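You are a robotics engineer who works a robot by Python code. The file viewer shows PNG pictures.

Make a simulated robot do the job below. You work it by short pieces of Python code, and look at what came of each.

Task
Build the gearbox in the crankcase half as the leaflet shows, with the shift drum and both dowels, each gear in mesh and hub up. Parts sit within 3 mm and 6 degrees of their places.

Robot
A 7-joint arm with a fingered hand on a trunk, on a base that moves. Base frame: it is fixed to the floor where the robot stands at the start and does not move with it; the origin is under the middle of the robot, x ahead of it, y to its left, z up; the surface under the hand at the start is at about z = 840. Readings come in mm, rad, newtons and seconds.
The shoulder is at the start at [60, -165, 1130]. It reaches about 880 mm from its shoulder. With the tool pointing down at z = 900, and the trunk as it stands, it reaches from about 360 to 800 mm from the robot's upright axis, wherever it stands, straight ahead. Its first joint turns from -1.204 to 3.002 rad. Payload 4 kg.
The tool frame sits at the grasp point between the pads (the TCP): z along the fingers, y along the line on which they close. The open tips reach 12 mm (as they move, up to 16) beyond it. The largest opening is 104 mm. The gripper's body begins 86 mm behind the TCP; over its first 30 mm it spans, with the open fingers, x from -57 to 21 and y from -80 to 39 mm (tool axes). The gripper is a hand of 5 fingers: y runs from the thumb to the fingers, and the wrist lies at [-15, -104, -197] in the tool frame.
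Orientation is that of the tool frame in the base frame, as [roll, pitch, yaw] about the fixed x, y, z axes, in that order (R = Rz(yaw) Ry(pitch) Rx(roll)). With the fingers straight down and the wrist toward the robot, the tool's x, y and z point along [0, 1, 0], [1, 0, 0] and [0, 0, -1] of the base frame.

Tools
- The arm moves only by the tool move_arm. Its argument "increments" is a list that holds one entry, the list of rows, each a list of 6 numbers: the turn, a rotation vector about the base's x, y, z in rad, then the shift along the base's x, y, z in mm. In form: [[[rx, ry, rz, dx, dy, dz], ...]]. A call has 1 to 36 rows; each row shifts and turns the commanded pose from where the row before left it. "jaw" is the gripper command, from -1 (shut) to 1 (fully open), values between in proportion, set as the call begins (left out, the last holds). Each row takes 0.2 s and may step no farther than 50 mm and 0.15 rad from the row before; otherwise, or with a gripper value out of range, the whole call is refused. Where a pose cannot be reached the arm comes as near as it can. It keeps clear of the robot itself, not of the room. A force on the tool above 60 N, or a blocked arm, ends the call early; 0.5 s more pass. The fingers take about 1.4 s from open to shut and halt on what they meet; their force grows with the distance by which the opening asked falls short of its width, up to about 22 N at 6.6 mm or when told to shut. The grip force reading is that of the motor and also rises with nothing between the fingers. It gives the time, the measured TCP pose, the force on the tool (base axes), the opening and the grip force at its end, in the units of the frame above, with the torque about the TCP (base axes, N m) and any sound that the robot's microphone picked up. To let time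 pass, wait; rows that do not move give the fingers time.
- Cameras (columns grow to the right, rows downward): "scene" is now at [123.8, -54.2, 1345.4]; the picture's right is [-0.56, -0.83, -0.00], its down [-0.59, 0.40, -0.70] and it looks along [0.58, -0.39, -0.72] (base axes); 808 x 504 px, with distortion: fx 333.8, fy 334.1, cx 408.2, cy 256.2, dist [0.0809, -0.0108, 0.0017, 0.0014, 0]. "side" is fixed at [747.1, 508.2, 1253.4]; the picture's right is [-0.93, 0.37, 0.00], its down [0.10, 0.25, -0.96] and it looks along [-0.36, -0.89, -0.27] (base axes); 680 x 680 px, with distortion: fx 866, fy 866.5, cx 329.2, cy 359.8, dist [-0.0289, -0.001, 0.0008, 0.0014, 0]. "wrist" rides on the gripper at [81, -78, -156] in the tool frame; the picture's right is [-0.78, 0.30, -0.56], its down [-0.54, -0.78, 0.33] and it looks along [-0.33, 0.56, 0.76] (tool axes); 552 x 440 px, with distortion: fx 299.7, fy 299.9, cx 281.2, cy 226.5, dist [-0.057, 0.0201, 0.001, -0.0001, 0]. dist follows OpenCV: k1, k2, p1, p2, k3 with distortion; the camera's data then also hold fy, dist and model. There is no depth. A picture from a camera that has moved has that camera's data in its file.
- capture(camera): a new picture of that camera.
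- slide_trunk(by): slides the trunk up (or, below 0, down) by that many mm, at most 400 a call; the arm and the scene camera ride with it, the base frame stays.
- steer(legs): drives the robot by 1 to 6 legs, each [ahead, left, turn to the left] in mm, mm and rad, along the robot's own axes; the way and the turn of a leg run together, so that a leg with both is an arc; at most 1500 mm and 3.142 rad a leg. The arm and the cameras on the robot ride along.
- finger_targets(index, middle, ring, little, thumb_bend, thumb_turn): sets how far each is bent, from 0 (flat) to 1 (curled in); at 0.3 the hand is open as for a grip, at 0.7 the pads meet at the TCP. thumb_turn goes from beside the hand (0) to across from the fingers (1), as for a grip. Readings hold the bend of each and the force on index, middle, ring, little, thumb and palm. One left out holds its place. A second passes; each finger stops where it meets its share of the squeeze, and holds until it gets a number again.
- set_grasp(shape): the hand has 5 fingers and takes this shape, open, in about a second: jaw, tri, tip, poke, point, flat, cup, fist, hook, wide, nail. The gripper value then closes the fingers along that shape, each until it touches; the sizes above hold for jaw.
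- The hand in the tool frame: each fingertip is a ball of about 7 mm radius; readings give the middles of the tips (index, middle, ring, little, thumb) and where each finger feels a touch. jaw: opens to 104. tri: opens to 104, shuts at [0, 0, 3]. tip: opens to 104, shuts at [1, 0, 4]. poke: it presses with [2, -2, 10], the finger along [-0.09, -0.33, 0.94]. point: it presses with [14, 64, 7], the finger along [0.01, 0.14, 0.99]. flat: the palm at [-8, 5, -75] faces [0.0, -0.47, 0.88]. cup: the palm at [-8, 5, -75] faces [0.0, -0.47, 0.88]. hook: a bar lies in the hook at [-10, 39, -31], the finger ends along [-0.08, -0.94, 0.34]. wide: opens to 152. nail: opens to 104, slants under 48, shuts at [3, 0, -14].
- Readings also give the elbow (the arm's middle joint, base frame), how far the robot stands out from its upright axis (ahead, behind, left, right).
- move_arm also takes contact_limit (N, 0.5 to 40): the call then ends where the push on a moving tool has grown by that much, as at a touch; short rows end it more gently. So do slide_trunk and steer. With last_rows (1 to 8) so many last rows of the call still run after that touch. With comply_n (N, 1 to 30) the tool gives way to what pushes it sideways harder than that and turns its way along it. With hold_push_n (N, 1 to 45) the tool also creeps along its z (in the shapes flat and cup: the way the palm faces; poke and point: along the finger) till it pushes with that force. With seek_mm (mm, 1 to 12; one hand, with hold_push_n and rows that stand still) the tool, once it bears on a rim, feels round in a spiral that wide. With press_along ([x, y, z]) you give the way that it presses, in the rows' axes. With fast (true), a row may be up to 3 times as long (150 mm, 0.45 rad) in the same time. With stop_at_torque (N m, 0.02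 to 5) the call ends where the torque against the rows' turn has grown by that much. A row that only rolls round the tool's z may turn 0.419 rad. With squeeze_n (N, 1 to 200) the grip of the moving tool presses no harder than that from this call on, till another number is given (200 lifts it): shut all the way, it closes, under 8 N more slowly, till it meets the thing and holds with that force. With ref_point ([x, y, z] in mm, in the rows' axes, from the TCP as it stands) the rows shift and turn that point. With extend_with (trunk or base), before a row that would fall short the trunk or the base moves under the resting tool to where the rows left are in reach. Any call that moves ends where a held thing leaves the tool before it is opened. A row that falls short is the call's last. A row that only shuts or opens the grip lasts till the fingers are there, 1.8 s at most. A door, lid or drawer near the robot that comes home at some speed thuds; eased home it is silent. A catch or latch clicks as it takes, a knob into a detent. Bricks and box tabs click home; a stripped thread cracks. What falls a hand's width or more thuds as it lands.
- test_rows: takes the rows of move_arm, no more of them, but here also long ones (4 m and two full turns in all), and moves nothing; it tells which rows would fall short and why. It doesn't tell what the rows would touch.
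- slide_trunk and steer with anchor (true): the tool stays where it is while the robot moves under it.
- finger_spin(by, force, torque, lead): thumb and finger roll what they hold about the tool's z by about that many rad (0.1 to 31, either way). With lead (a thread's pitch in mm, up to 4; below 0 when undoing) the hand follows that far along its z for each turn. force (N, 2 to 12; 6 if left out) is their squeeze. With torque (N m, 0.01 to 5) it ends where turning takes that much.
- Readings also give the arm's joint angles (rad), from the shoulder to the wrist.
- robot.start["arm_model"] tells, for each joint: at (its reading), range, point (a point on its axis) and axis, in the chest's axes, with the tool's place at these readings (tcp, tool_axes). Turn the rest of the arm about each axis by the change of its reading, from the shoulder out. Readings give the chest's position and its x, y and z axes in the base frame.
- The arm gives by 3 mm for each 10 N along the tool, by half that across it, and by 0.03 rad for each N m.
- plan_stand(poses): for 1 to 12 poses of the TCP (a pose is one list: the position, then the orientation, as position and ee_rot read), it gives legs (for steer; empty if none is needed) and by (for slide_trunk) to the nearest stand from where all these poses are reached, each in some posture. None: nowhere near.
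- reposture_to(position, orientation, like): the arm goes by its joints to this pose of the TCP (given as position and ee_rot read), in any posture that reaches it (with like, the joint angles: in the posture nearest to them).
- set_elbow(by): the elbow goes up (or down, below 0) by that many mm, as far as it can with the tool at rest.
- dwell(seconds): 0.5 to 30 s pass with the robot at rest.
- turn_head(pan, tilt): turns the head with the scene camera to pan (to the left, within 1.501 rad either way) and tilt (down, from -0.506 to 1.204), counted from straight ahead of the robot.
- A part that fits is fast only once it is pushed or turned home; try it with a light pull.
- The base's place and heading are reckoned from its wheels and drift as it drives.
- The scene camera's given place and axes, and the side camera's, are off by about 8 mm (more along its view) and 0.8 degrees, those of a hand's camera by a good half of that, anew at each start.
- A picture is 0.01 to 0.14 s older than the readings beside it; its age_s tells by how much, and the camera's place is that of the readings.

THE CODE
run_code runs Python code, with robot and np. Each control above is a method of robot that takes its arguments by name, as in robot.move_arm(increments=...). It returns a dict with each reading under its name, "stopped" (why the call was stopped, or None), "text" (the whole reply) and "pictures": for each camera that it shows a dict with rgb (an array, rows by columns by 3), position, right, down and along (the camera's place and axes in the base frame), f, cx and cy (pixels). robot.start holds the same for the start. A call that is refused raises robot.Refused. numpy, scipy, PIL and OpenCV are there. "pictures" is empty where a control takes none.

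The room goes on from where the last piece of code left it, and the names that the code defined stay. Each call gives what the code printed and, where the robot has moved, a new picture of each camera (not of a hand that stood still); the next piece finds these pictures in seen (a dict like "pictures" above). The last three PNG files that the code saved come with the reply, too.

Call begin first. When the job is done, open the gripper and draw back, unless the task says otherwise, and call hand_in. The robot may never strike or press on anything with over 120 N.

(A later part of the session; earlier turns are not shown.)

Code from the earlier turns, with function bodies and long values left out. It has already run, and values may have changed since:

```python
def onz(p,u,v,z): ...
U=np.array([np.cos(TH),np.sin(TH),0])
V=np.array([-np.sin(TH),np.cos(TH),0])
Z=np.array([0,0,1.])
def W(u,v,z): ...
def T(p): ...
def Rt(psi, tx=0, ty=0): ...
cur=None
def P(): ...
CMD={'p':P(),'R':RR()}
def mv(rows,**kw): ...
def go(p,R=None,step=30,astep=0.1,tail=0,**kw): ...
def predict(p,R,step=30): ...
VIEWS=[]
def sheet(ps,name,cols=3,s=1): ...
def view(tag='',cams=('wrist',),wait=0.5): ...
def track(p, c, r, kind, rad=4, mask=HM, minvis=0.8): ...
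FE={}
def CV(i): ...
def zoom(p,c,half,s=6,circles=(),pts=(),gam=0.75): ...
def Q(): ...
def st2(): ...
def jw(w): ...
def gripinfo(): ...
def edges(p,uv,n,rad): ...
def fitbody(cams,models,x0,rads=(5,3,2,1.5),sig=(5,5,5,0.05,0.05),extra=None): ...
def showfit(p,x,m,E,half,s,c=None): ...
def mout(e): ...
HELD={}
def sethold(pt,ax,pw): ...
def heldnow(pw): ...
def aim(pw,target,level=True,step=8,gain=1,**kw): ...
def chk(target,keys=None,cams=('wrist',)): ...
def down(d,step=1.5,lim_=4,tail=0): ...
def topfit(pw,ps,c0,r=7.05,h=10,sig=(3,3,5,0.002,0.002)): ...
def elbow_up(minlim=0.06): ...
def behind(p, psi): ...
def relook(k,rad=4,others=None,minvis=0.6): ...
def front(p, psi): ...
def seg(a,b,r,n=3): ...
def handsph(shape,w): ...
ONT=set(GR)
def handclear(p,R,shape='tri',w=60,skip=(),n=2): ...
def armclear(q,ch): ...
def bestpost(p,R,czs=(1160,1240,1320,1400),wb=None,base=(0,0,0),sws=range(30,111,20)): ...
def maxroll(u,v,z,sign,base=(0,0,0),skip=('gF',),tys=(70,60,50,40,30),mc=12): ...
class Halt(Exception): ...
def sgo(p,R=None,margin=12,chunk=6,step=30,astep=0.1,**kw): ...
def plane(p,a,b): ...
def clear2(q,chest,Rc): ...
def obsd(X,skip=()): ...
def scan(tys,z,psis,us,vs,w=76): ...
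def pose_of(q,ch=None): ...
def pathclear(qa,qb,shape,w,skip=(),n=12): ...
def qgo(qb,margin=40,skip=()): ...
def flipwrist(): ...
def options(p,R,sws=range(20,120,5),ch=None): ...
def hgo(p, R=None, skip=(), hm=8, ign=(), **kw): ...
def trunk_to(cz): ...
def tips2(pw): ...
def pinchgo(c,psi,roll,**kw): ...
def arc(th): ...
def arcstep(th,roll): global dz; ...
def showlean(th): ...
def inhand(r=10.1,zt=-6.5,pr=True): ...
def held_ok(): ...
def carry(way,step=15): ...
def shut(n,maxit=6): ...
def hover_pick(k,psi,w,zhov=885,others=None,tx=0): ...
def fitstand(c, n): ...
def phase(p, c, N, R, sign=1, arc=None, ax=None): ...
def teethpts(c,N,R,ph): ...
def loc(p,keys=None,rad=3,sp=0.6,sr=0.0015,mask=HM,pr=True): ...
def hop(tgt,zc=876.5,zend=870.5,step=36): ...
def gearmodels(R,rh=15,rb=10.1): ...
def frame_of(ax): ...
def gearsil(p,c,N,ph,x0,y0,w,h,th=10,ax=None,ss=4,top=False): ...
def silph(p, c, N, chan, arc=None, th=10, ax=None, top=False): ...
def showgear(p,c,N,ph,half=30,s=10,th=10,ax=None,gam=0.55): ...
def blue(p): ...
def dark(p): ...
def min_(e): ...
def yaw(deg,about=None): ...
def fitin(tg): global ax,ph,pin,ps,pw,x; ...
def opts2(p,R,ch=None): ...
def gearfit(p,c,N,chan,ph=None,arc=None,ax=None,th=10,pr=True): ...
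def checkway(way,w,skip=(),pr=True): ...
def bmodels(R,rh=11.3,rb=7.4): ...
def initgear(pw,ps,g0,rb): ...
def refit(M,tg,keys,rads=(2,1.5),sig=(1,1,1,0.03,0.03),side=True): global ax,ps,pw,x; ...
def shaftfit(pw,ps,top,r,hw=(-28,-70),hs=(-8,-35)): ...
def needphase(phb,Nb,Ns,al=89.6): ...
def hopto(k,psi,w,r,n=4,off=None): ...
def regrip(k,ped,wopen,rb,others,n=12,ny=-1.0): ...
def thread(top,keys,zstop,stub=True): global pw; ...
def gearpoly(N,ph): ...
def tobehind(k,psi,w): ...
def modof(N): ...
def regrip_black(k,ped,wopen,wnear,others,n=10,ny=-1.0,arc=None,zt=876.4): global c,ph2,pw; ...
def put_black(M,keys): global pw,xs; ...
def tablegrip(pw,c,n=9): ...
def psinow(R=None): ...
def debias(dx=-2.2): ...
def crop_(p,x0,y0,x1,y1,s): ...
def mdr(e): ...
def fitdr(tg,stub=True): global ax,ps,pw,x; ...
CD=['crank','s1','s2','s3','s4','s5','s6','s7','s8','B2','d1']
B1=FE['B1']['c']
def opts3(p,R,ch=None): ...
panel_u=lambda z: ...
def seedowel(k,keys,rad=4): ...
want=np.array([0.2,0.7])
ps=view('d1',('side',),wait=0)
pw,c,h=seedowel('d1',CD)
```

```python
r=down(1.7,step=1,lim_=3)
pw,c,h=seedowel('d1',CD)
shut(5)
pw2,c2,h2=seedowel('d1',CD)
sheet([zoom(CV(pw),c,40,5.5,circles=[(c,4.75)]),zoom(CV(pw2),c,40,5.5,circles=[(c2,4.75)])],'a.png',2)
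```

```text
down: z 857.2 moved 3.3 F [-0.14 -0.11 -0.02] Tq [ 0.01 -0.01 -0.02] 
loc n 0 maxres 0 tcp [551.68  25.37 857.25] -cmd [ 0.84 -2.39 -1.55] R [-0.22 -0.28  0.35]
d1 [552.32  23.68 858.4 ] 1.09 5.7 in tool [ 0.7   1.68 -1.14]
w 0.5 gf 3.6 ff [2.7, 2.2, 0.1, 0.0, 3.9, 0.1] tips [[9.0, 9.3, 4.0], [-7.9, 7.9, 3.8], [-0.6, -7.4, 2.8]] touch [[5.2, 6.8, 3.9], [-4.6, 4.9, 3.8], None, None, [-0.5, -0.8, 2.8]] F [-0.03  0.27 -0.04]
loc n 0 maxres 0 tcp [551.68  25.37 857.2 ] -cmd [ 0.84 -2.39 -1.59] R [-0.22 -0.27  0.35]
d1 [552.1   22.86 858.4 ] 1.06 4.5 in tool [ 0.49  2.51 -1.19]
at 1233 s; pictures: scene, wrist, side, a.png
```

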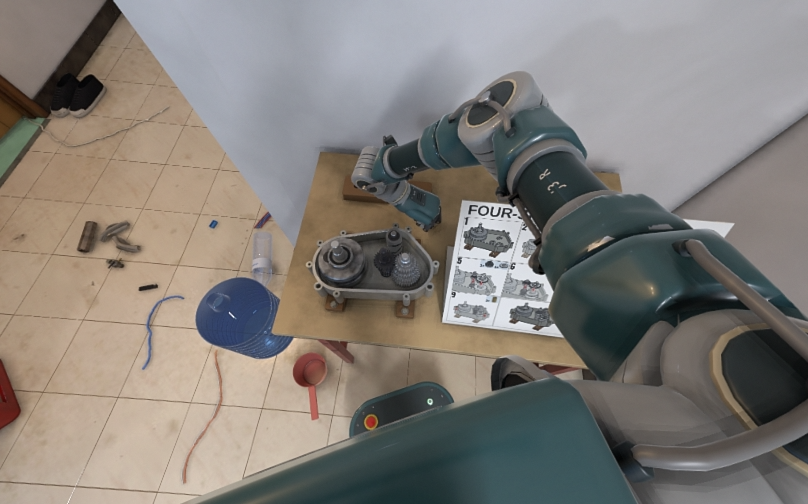

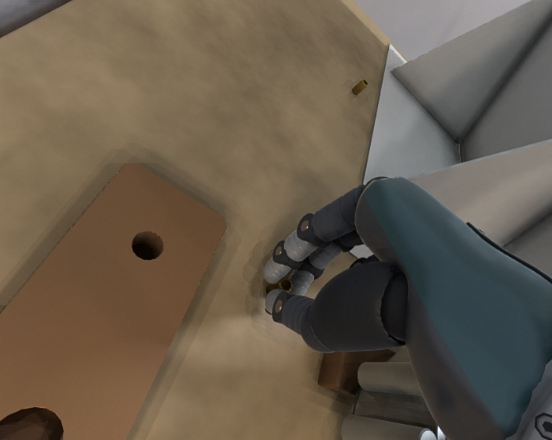

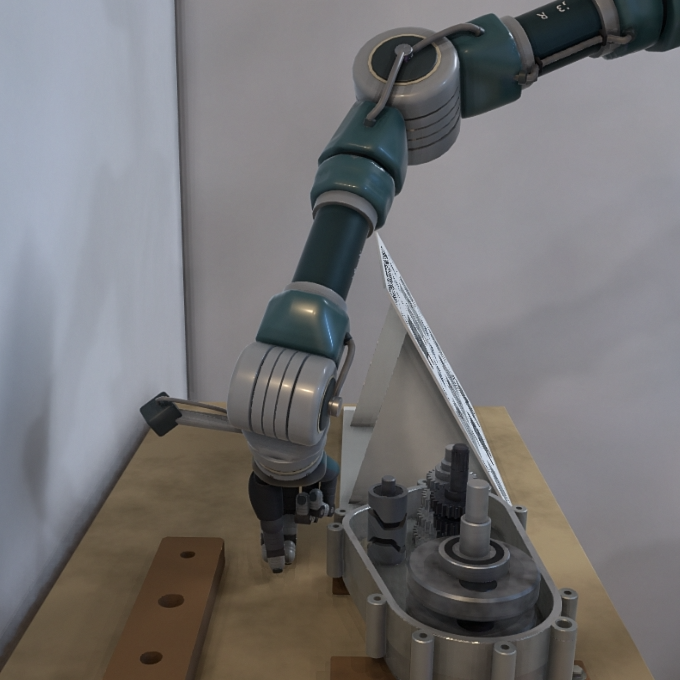

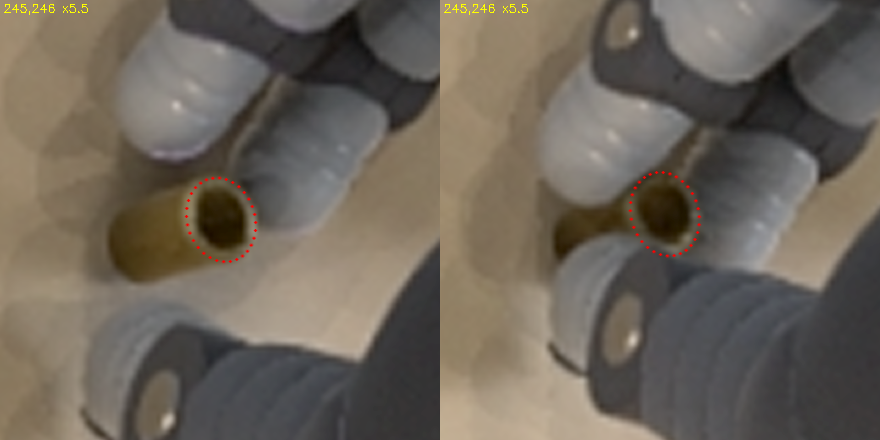

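```python
ONT.discard('d1')
CD=[k for k in CD if k!='d1']
mv([[0.]*6]*3,jaw=-1,squeeze_n=7); gripinfo()
go(CMD['p']+12*Z,step=3); gripinfo()
pw,ps=view('d1 lifted',('wrist','side')); loc(pw,CD)
top=pw['tcp']+pw['Rtool']@np.array([0.5,2.5,-1.2]); bot=top-18*Z
sheet([zoom(CV(pw),top,40,6,circles=[(top,4.75),(bot,4.75)]),zoom(CV(ps),top,30,8,circles=[(top,4.75),(bot,4.75)])],'a.png',2)
```

```text
w 0.0 gf 5.1 ff [3.1, 2.9, 0.0, 0.0, 4.8, 0.1] tips [[9.6, 7.7, 3.8], [-7.9, 7.9, 3.8], [-0.6, -7.4, 2.8]] touch [[4.8, 5.4, 3.8], [-3.6, 4.7, 3.5], None, None, [0.4, -0.9, 2.7]] F [ 0.37  0.09 -0.03]
w 0.0 gf 4.9 ff [3.1, 3.0, 0.0, 0.1, 5.1, 0.0] tips [[9.6, 7.7, 3.8], [-7.9, 7.9, 3.8], [-0.6, -7.4, 2.8]] touch [[5.0, 6.2, 3.6], [-4.3, 4.8, 4.0], None, None, [0.4, -0.9, 3.0]] F [-0.28  0.42  0.1 ]
loc n 0 maxres 0 tcp [552.44  25.45 869.21] -cmd [ 1.6  -2.31 -1.58] R [-0.16 -0.27  0.22]
at 1236 s; pictures: scene, wrist, side, a.png
```

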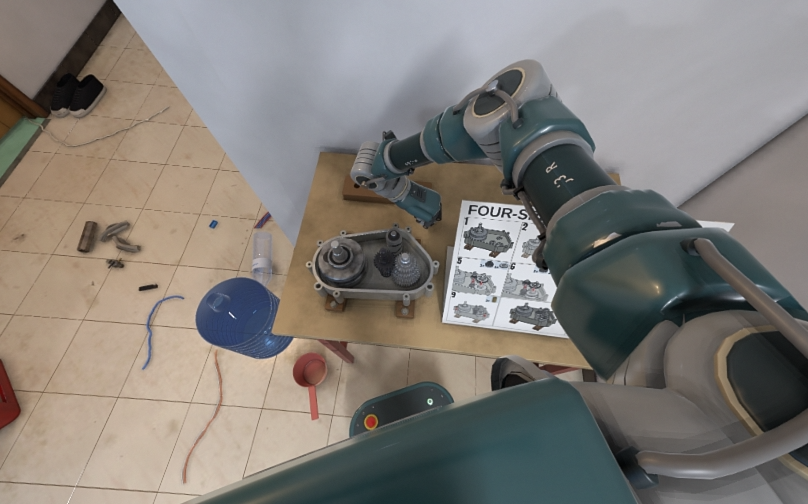

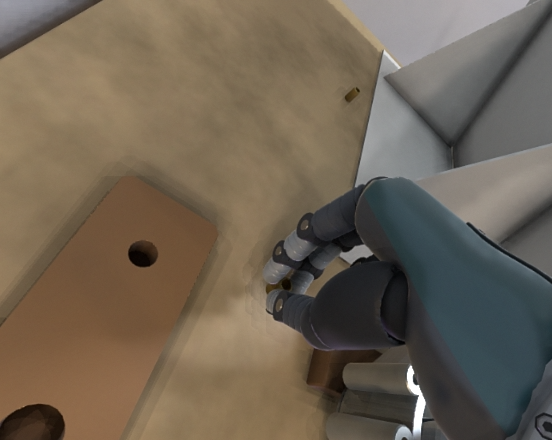

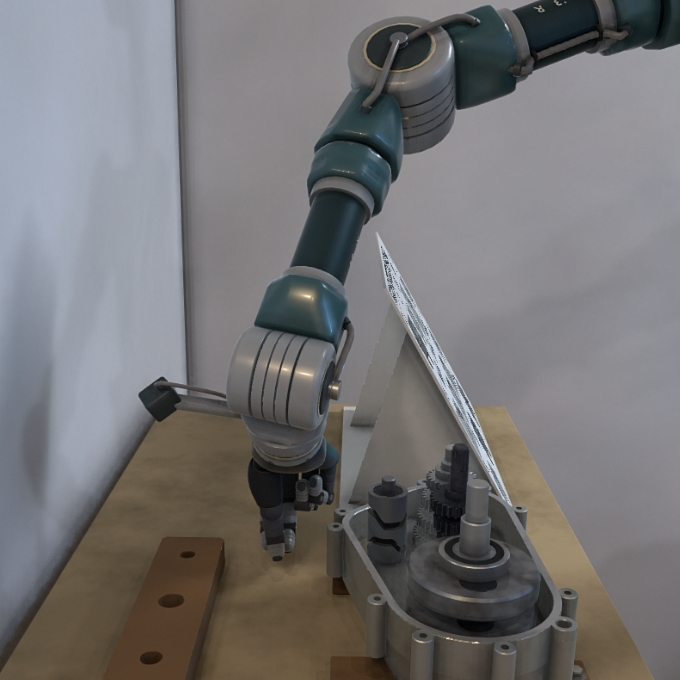

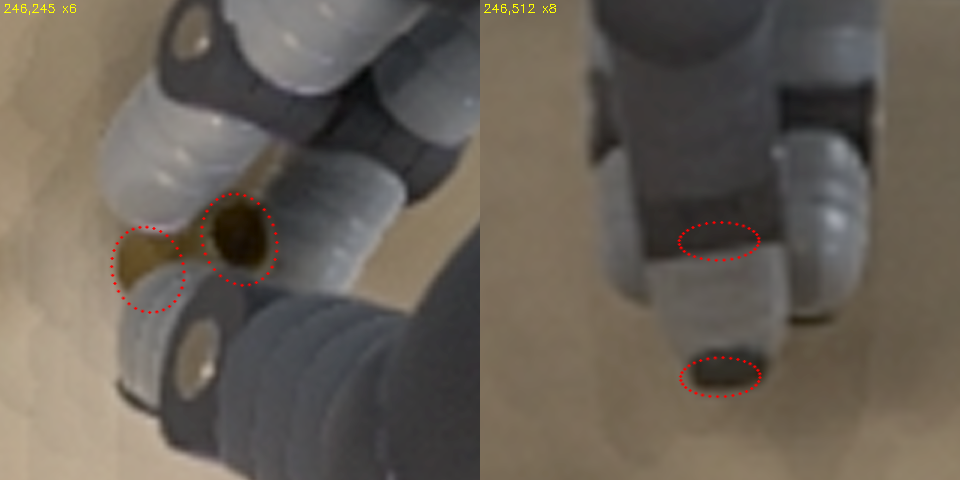

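```python
st2()
carry([(555,30,930,-92),(555,50,1035,-92)],step=12); st2(); gripinfo()
for (u,v,z,psi) in [(480,150,1040,-110),(400,230,1045,-125),(336,235,1040,-133),(336,235,940,-133)]:
    print((u,v,z,psi),predict(W(u,v,z),Rt(psi)),handclear(W(u,v,z),Rt(psi),'tri',0,(),3))
```

```text
uvz [552.63  25.96 869.7 ] sw 59 q [ 1.26  0.26 -2.22  1.02 -1.66  1.42 -0.24] lim 0.35 (69, 'fore') fore (69, 180) cz 1404.5 F [ 0.49 -0.66  0.  ] None
uvz [ 559.01   46.35 1033.2 ] sw 63 q [ 1.59  0.39 -2.13  1.38 -1.56  1.68 -0.17] lim 0.33 (70, 'palm') fore (181, 173) cz 1395.1 F [ 0.12 -0.82 -0.5 ] None
w 0.0 gf 5.3 ff [3.1, 3.1, 0.0, 0.1, 5.0, 0.0] tips [[9.6, 7.7, 3.8], [-7.9, 7.9, 3.8], [-0.6, -7.4, 2.8]] touch [[4.6, 6.4, 4.0], [-4.1, 5.1, 3.3], None, None, [-0.7, -1.3, 3.2]] F [ 0.12 -0.82 -0.5 ]
(480, 150, 1040, -110) ((71, 'palm'), np.float64(0.0018678785475762236), array([ 1.52,  0.16, -2.  ,  1.25, -1.32,  1.77,  0.23])) [(75, 'cranks', 7), (82, 'in', 7), (85, 'drums', 7)]
(400, 230, 1045, -125) ((70, 'palm'), np.float64(0.0030232098190398297), array([ 1.47, -0.02, -1.92,  1.14, -1.16,  1.76,  0.58])) [(35, 'cranks', 0), (84, 'crankb', 0), (94, 'crank', 0)]
(336, 235, 1040, -133) ((66, 'palm'), np.float64(0.0028553413677468416), array([ 1.45, -0.02, -1.89,  1.3 , -1.11,  1.64,  0.85])) [(57, 'cranks', 0), (88, 'crankb', 0), (90, 'crank', 0)]
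(336, 235, 940, -133) ((65, 'palm'), np.float64(0.0022189922642570133), array([ 1.25, -0.09, -1.96,  1.09, -1.24,  1.57,  0.73])) [(5, 'crank', 0), (15, 'case', 0), (31, 'crankb', 0)]
at 1239 s; pictures: scene, wrist, side
```

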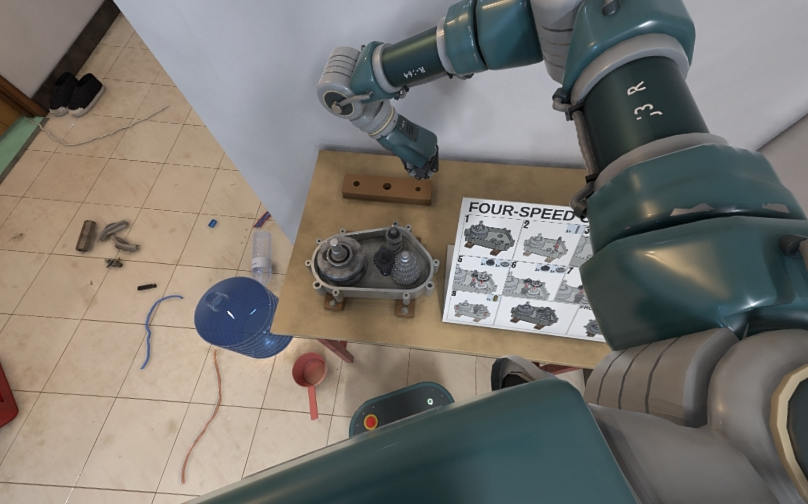

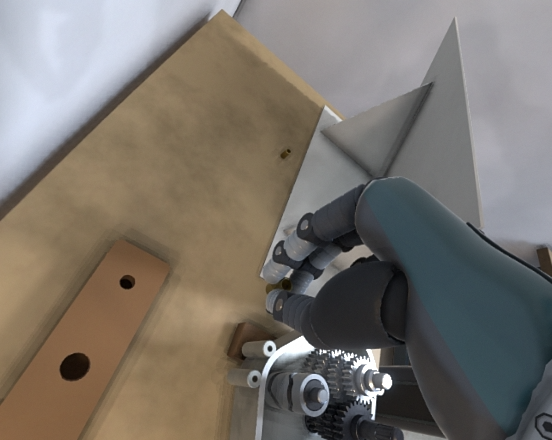

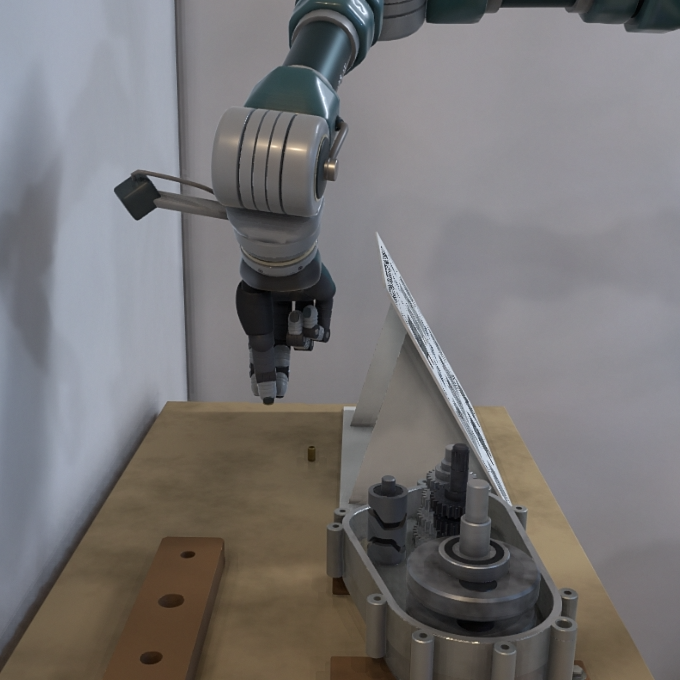

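```python
carry([(480,150,1040,-110),(400,215,1050,-125),(334,234,1045,-133),(334,234,985,-133)],step=12); st2(); gripinfo()
print([k for k in FE])
pw,ps,pc=view('d1 over B1',('wrist','side','scene')); 
CB=[k for k in CD+['B1'] if k in FE]
loc(pw,CB)
top=pw['tcp']+pw['Rtool']@np.array([0.5,2.5,-1.2]); bot=pw['tcp']+pw['Rtool']@np.array([0.5,2.5,16.8])
sheet([zoom(CV(pw),top,40,6,circles=[(top,4.75),(bot,4.75)]),zoom(CV(ps),top,30,8,circles=[(top,4.75),(bot,4.75)]),zoom(CV(pc),top,20,12,circles=[(top,4.75),(bot,4.75)])],'a.png',3)
```

```text
uvz [337.03 232.36 985.2 ] sw 81 q [ 1.34 -0.03 -1.91  1.22 -1.21  1.63  0.8 ] lim 0.37 (163, 'upper') fore (177, 306) cz 1389.9 F [ 0.22 -0.02  0.2 ] None
w 0.0 gf 4.7 ff [3.3, 3.2, 0.1, 0.0, 4.9, 0.0] tips [[9.6, 7.7, 3.8], [-7.9, 7.9, 3.8], [-0.6, -7.4, 2.8]] touch [[4.5, 6.0, 3.6], [-4.5, 4.7, 4.0], None, None, [-0.1, -1.2, 3.1]] F [ 0.22 -0.02  0.2 ]
['B1', 's1', 's2', 'B2', 's3', 's5', 's6', 's7', 's8', 'bd', 'bi', 'bo', 'crank', 's4', 'tin', 'tout', 'tdr', 'drrim', 'g1', 'd1', 'gA', 'gB', 'gC', 'gD', 'gE', 'gF', 'd2']
loc n 9 maxres 0.5 tcp [335.25 232.24 985.02] -cmd [ 1.25 -1.76  0.02] R [-0.05 -0.27  0.09]
at 1248 s; pictures: scene, wrist, side, a.png
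```

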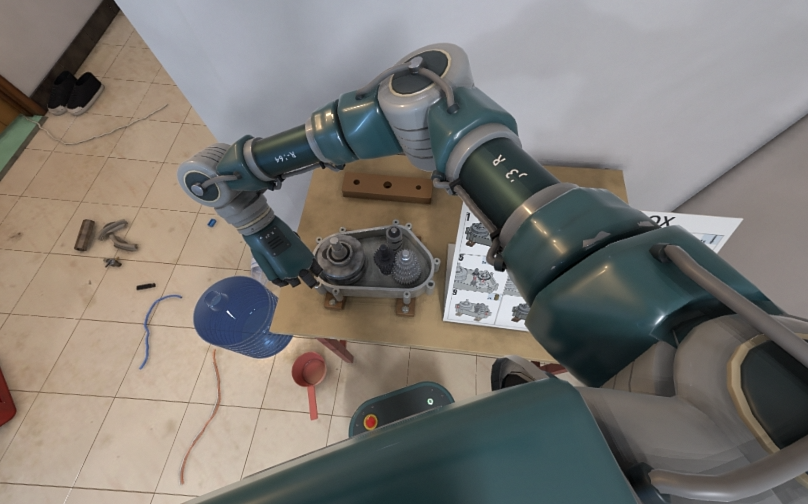

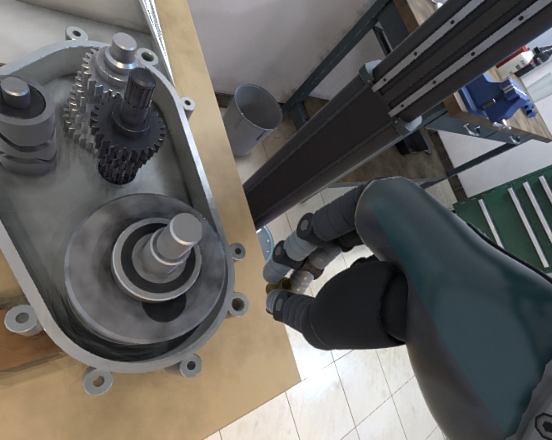

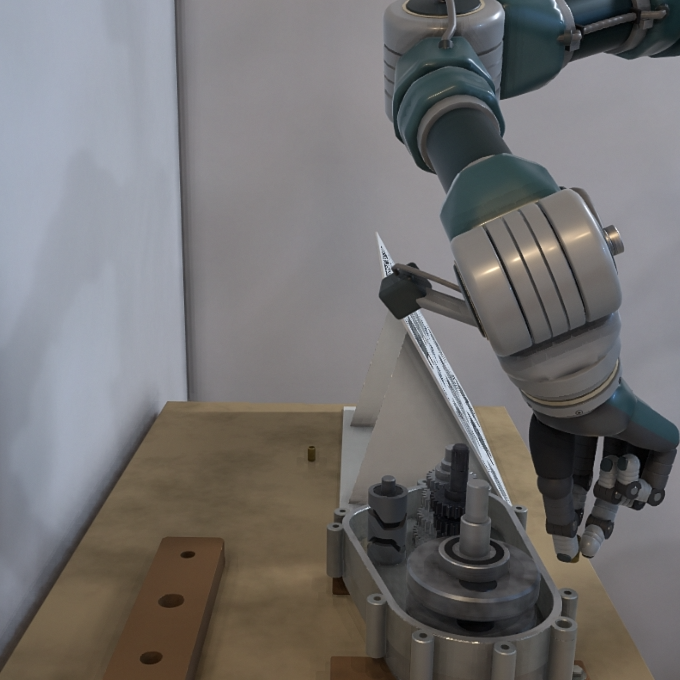

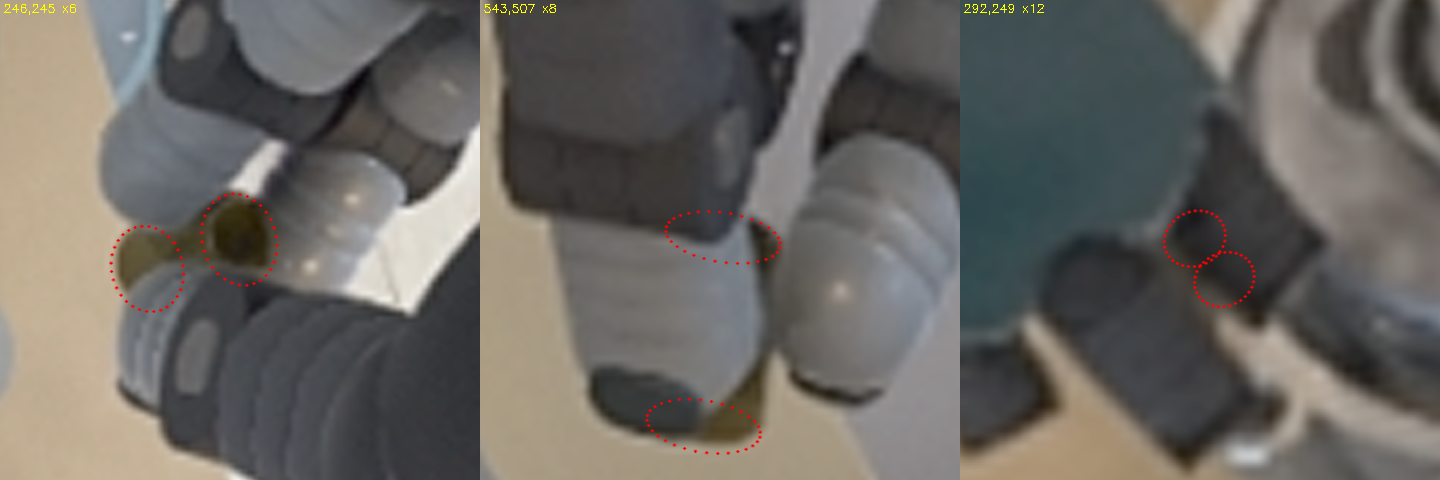

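```python
pre=[v for v in VIEWS if v['tag']=='d1'][-2]
def dmodel(top,ax=Z,L=18): return [(top,3.1,ax),(top-0.9*ax,4.75,ax),(top-(L-0.9)*ax,4.75,ax),(top-L*ax,3.9,ax)]
t=track(CV(pre),FE['d1']['c'],3.1,'hole',4,mask=None); c0=onz(CV(pre),*t[0],858.4)
sheet([zoom(CV(pre),c0-8*Z,22,14,circles=dmodel(c0),gam=0.6),zoom(CV(pw),top-8*Z,22,14,circles=dmodel(top,-pw['Rtool'][:,2]),gam=0.6),zoom(CV(ps),top-8*Z,22,14,circles=dmodel(top,-pw['Rtool'][:,2]),gam=0.6)],'a.png',3)
```

```text
at 1248 s; pictures: a.png
```

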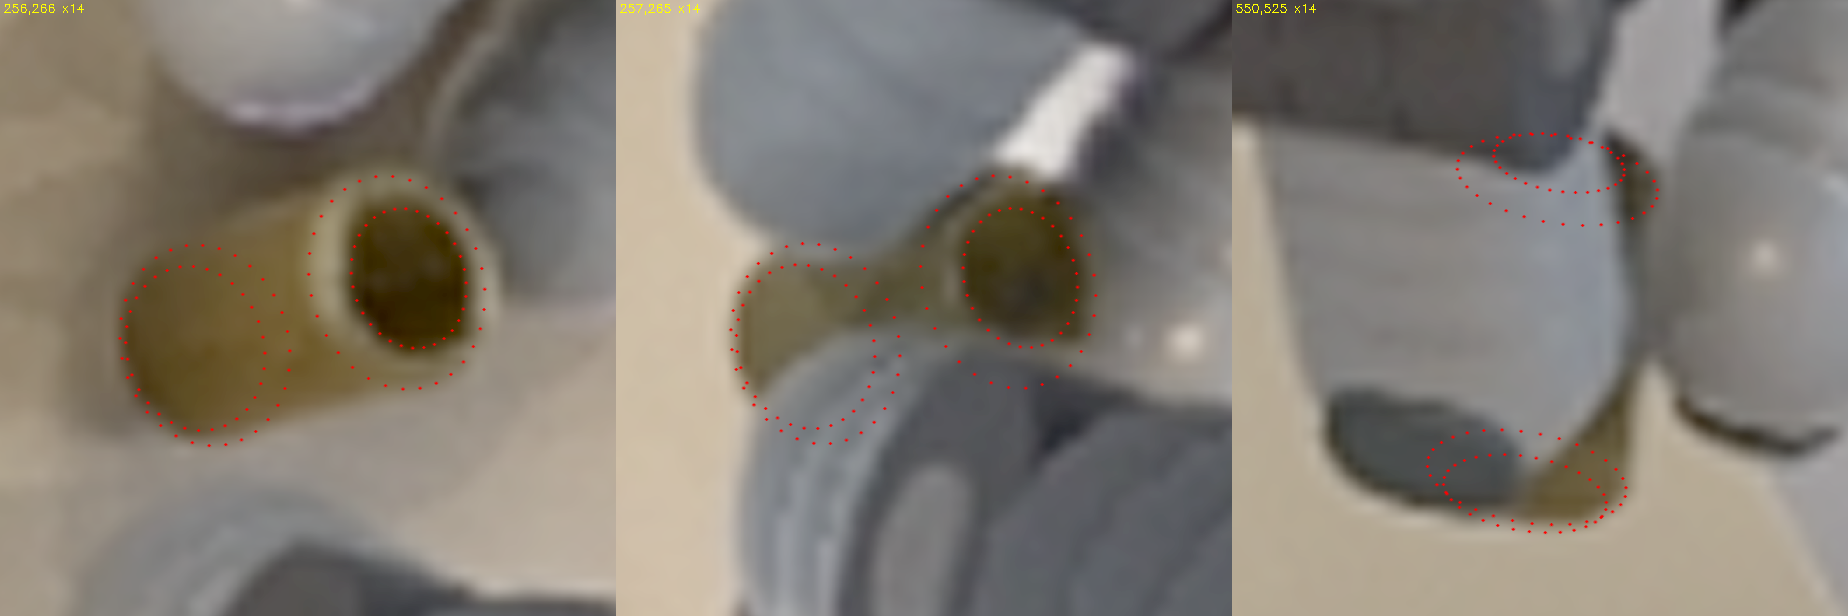

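```python
HELD['p']=np.array([0.5,2.6,16.8]); HELD['a']=np.array([0,0,-1.])
for psi in (-125,-133,-140,-147,-155,-165):
    R=Rt(psi); p=B1-6*Z-R@HELD['p']
    print(psi,predict(p,R)[0],predict(p,R)[2],handclear(p,R,'tri',0,(),3),handclear(p,R,'tri',8,(),2))
sheet([zoom(CV(pw),B1,(60,50),7,circles=[(B1,4.9),(B1,8.5),(W(394.5,191,946),53)])],'a.png',1)
```

```text
-125 (148, 'upper') [ 1.25 -0.11 -1.98  1.08 -1.29  1.61  0.63] [(3, 'crank', 0), (6, 'case', 0), (29, 'crankb', 0)] [(3, 'crank', 0), (6, 'case', 0)]
-133 (141, 'upper') [ 1.24 -0.08 -1.95  1.08 -1.25  1.58  0.72] [(4, 'crank', 0), (6, 'case', 0), (30, 'crankb', 0)] [(5, 'crank', 0), (6, 'case', 0)]
-140 (135, 'upper') [ 1.24 -0.05 -1.93  1.09 -1.23  1.55  0.8 ] [(6, 'case', 0), (6, 'crank', 0), (32, 'crankb', 0)] [(6, 'case', 0), (7, 'crank', 0)]
-147 (129, 'upper') [ 1.23 -0.01 -1.91  1.1  -1.2   1.5   0.89] [(5, 'crank', 15), (6, 'case', 0), (29, 'crankb', 16)] [(5, 'crank', 15), (6, 'case', 0)]
-155 (122, 'upper') [ 1.22  0.03 -1.89  1.13 -1.18  1.45  0.99] [(3, 'crank', 15), (6, 'case', 0), (26, 'crankb', 16)] [(2, 'crank', 15), (6, 'case', 0)]
-165 (116, 'upper') [ 1.22  0.08 -1.87  1.17 -1.15  1.37  1.12] [(0, 'crank', 15), (6, 'case', 0), (22, 'crankb', 16)] [(-1, 'crank', 15), (6, 'case', 0)]
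at 1248 s; pictures: a.png
```

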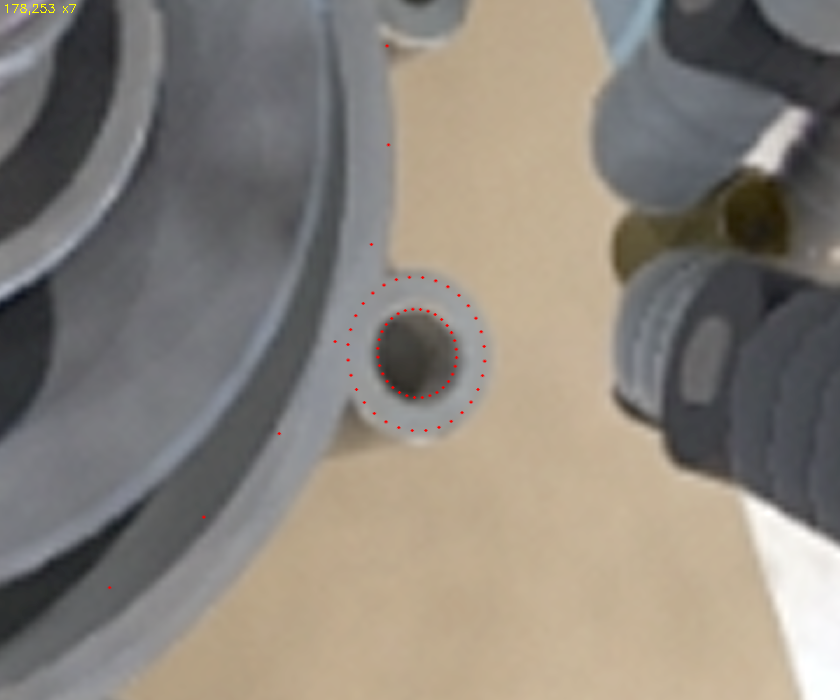

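```python
CB=['crank','s1','s2','s3','s4','s5','s6','s7','s8','B2','B1']
off=pw['tcp']-pw['cp']
R=Rt(-142); 
hgo(B1+35*Z-R@HELD['p']-off,R,step=6,astep=0.05,hm=3); held_ok()
pw=chk(B1+35*Z,CB)
aim(pw,B1+10*Z,step=4); held_ok()
pw,ps=chk(B1+10*Z,CB,('wrist','side'))
def showd(pw,ps,B,name='a.png'):
    pt,ax=heldnow(pw); m=dmodel(pt+18*ax,ax)+[(B,4.9),(B,9.3)]
    sheet([zoom(CV(pw),pt,36,9,circles=m,gam=0.7),zoom(CV(ps),pt,36,9,circles=m,gam=0.7)],name,2)
showd(pw,ps,B1)
```

```text
loc n 9 maxres 0.49 tcp [337.2  234.88 972.14] -cmd [ 0.81 -1.22 -0.03] R [-0.15 -0.17  0.36]
   held-target [-0.38  0.48 -0.06] tilt [-0.17  0.15] F [ 0.08 -0.08 -0.09]
loc n 6 maxres 0.24 tcp [337.35 234.29 946.69] -cmd [ 0.53 -1.29 -0.54] R [-0.25 -0.26 -0.16]
   held-target [-0.27 -0.08 -0.51] tilt [-0.08  0.1 ] F [-0.05  0.02 -0.11]
at 1251 s; pictures: scene, wrist, side, a.png
```

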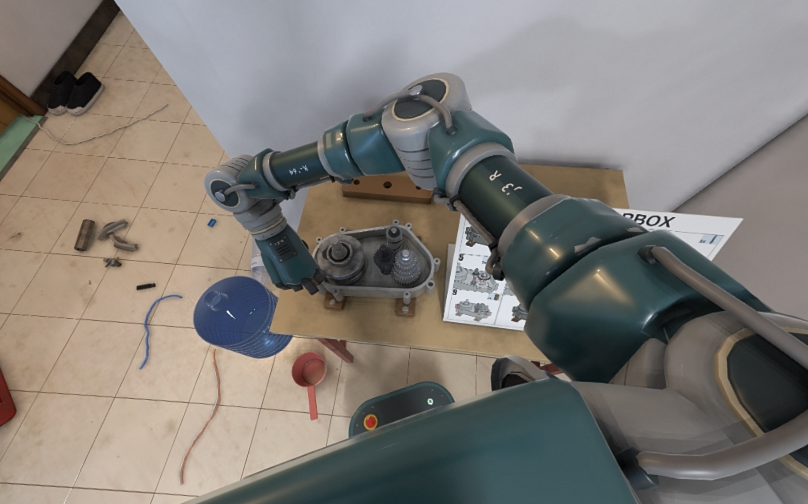

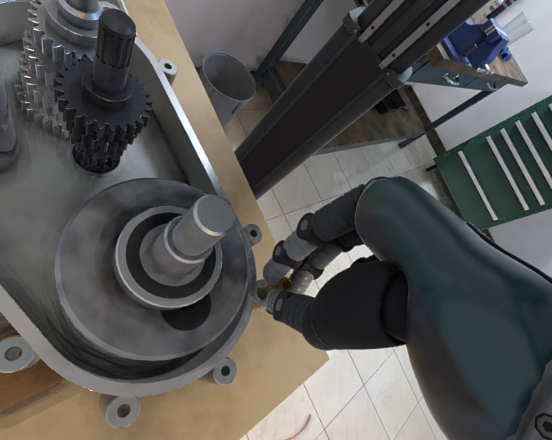

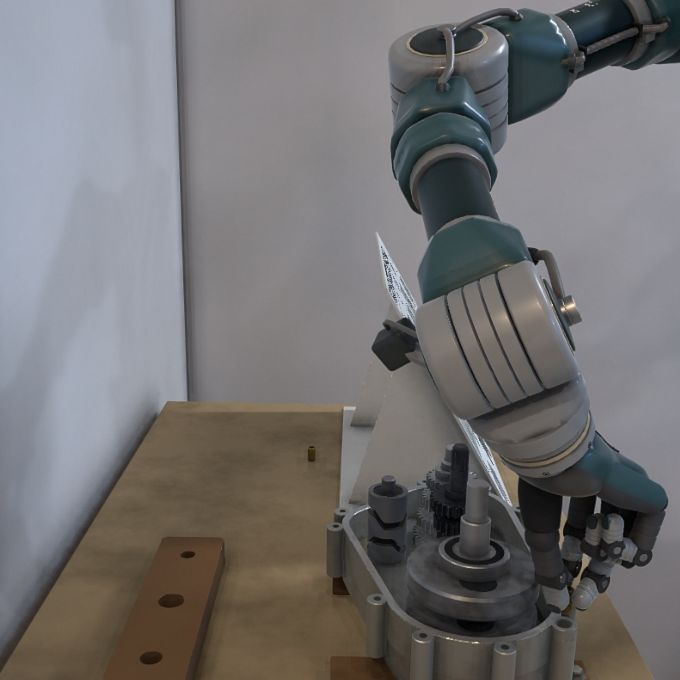

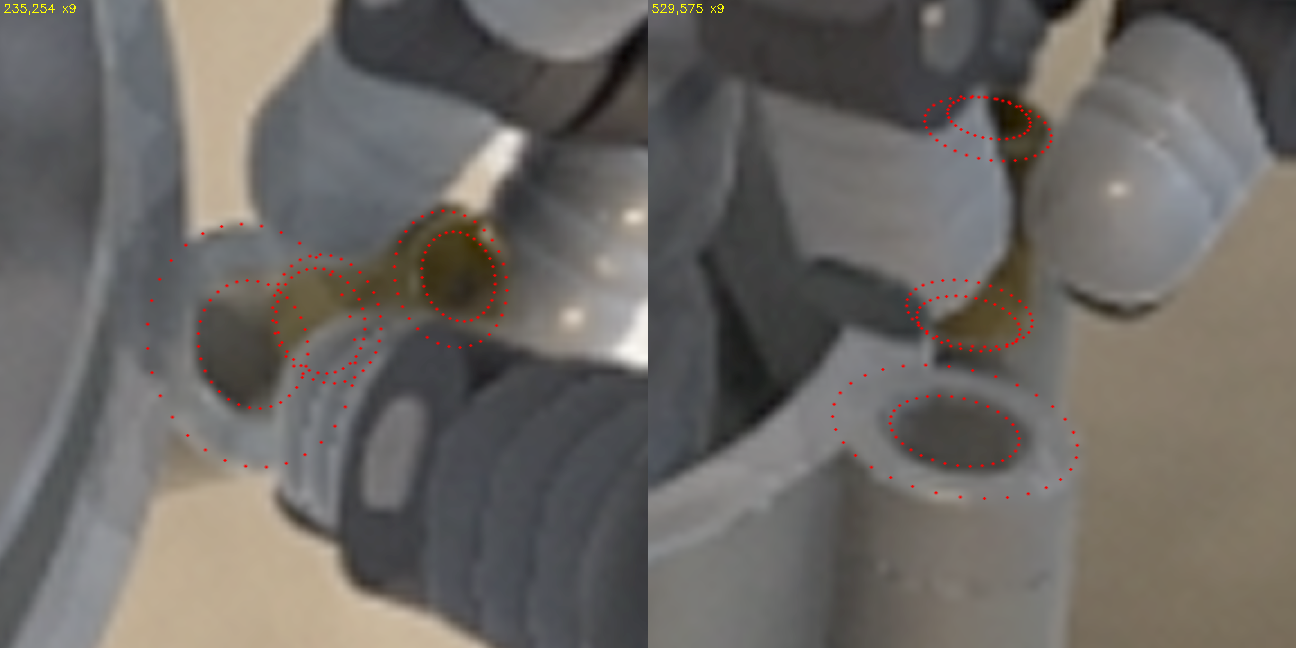

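```python
aim(pw,B1+1.5*Z,step=2,contact_limit=3); held_ok()
pw,ps=chk(B1+1.5*Z,CB,('wrist','side'))
showd(pw,ps,B1,'a.png')
pt,ax=heldnow(pw); e=T(pt-B1)[:2]
if np.linalg.norm(e)<0.6:
    r=down(3.5,step=1,lim_=3); gripinfo()
    pw,ps=chk(B1,CB,('wrist','side')); showd(pw,ps,B1,'b.png')
```

```text
loc n 6 maxres 0.22 tcp [337.37 234.34 938.52] -cmd [ 0.26 -1.28 -0.72] R [-0.4  -0.35 -0.16]
   held-target [-0.24 -0.04 -0.18] tilt [-0.1   0.15] F [-0.06 -0.06 -0.13]
down: z 935.2 moved 4.0 F [0.21 0.2  0.06] Tq [-0.01 -0.   -0.02] 
w 0.0 gf 4.6 ff [3.2, 3.1, 0.0, 0.1, 4.9, 0.0] tips [[9.6, 7.7, 3.8], [-7.9, 7.9, 3.8], [-0.6, -7.4, 2.8]] touch [[5.3, 5.5, 4.6], [-3.4, 5.4, 4.1], None, None, [-0.1, -1.2, 2.7]] F [0.21 0.2  0.06]
loc n 5 maxres 0.17 tcp [337.34 234.   935.24] -cmd [ 0.22 -1.63 -0.51] R [-0.42 -0.4  -0.17]
   held-target [-0.27 -0.39 -1.96] tilt [-0.15  0.17] F [0.1  0.04 0.42]
at 1255 s; pictures: scene, wrist, side, a.png, b.png
```

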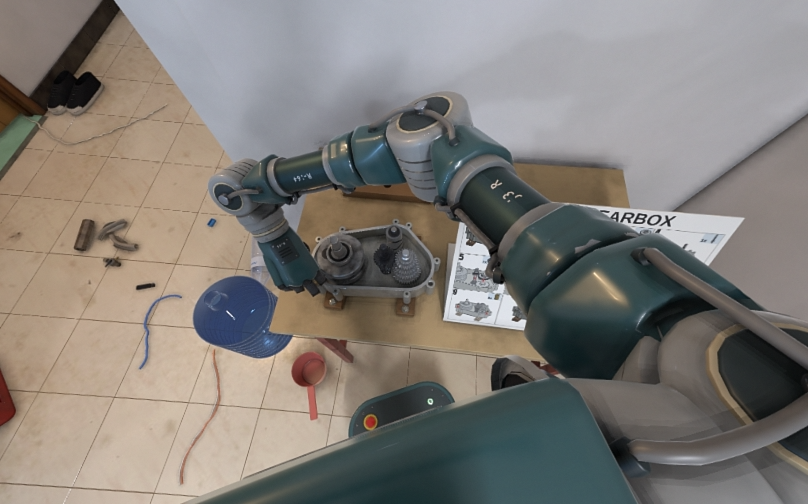

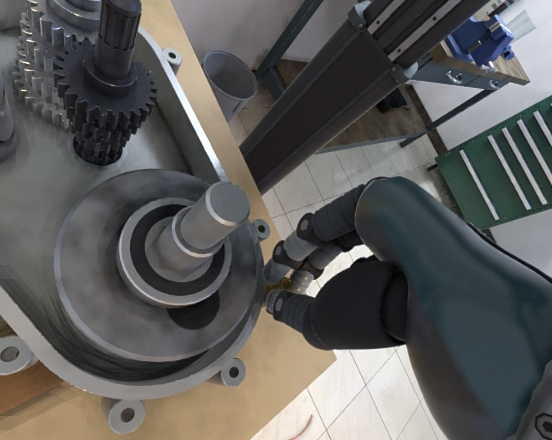

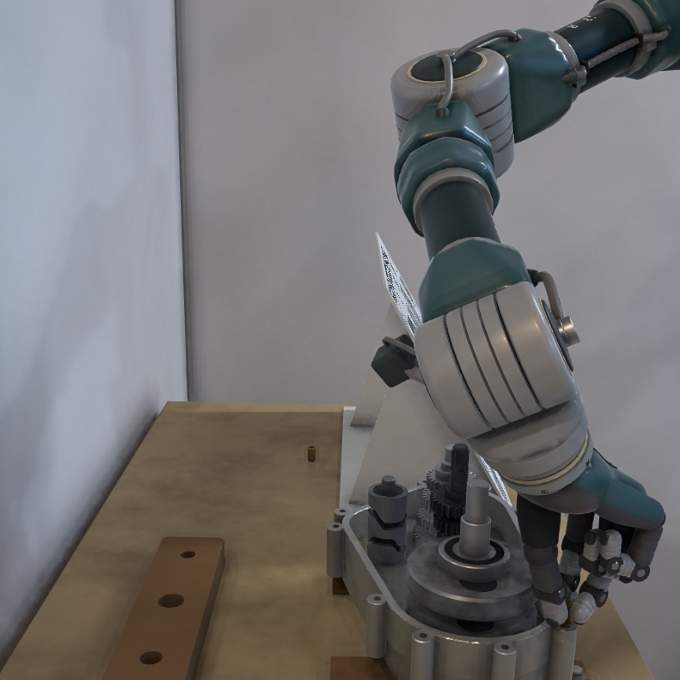

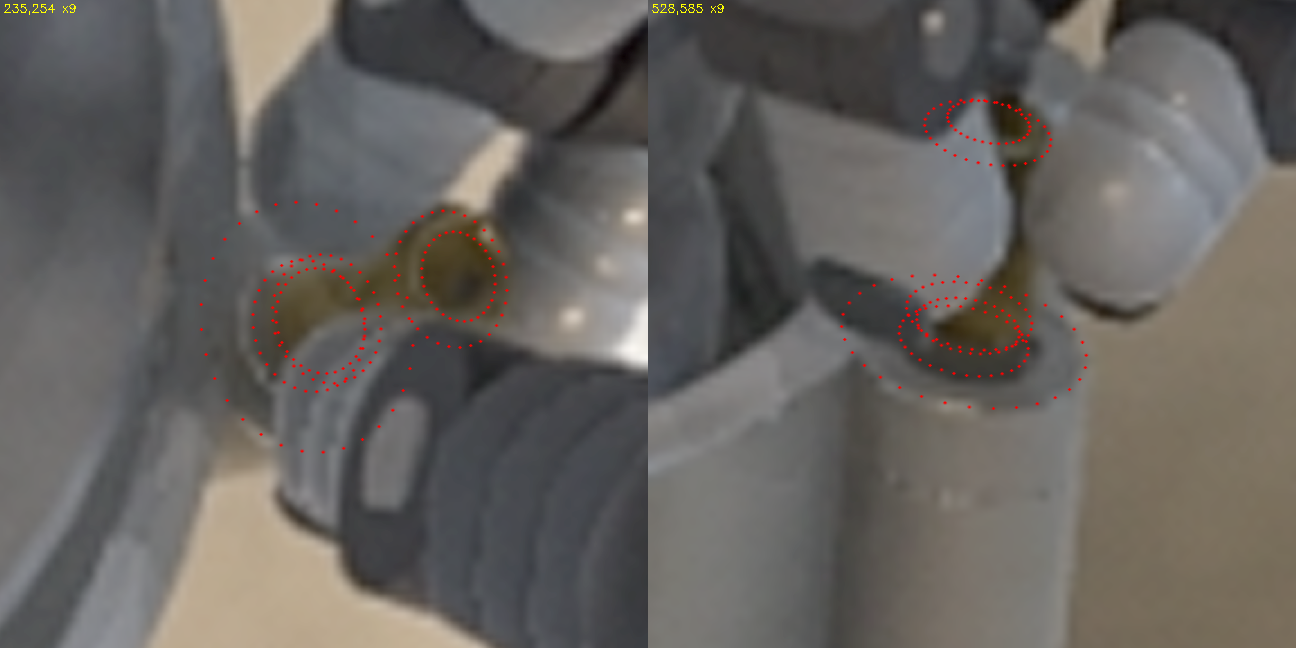

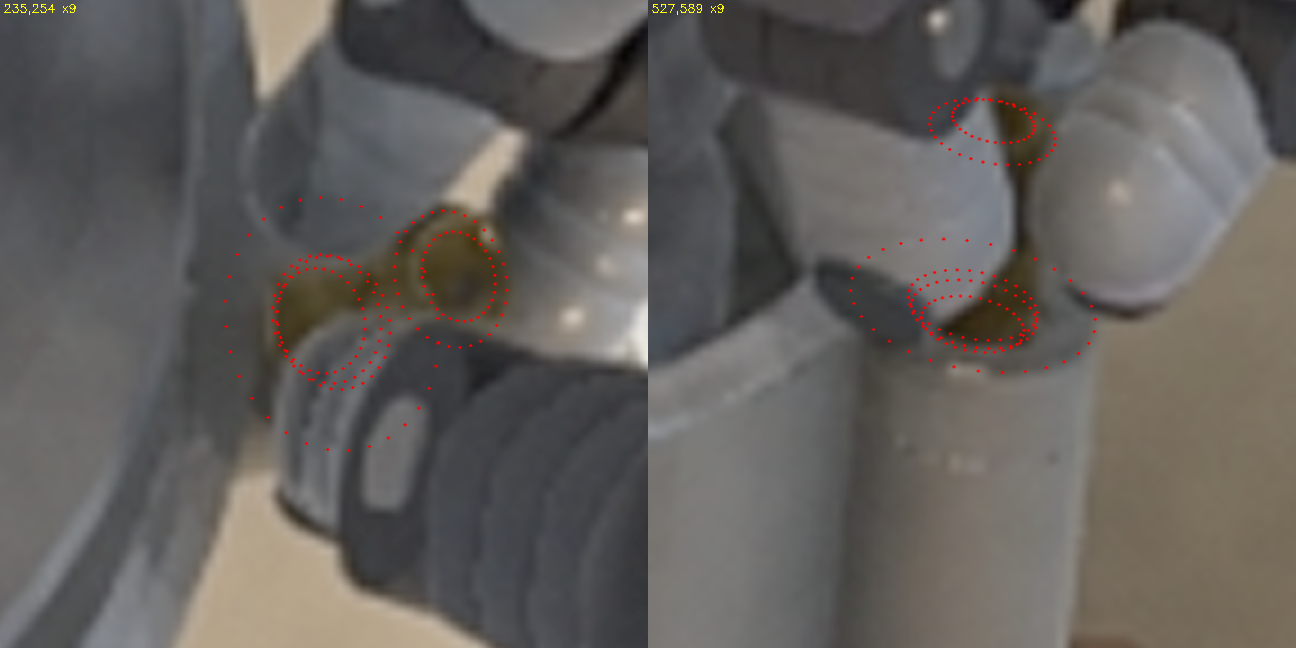

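```python
go(CMD['p']+0.25*U+0.35*V-0.5*Z,step=1,contact_limit=3)
r=down(4,step=0.8,lim_=2.5); gripinfo()
pw,ps=chk(B1,CB,('wrist','side')); showd(pw,ps,B1,'b.png')
```

```text
STOPPED: stopped in row 5: the force on the tool changed by as much as was asked; the commanded pose now lies on the row's line, as far along as the tool got
down: z 932.5 moved 2.7 F [0.18 0.07 1.22] Tq [-0.03  0.01 -0.04] 
w 0.0 gf 6.2 ff [5.2, 4.3, 0.1, 0.1, 6.2, 0.0] tips [[9.6, 7.7, 3.8], [-7.9, 7.9, 3.8], [0.2, -5.7, 2.5]] touch [[4.7, 7.8, 5.9], [-4.6, 4.5, 3.0], None, None, [-0.4, -0.5, 3.0]] F [0.18 0.07 1.22]
loc n 5 maxres 0.22 tcp [337.76 234.67 931.85] -cmd [ 0.39 -1.31 -0.65] R [-0.07 -0.08 -0.11]
   held-target [ 0.14  0.29 -5.35] tilt [-0.09  0.13] F [-0.02  0.    1.32]
at 1259 s; pictures: scene, wrist, side, b.png
```

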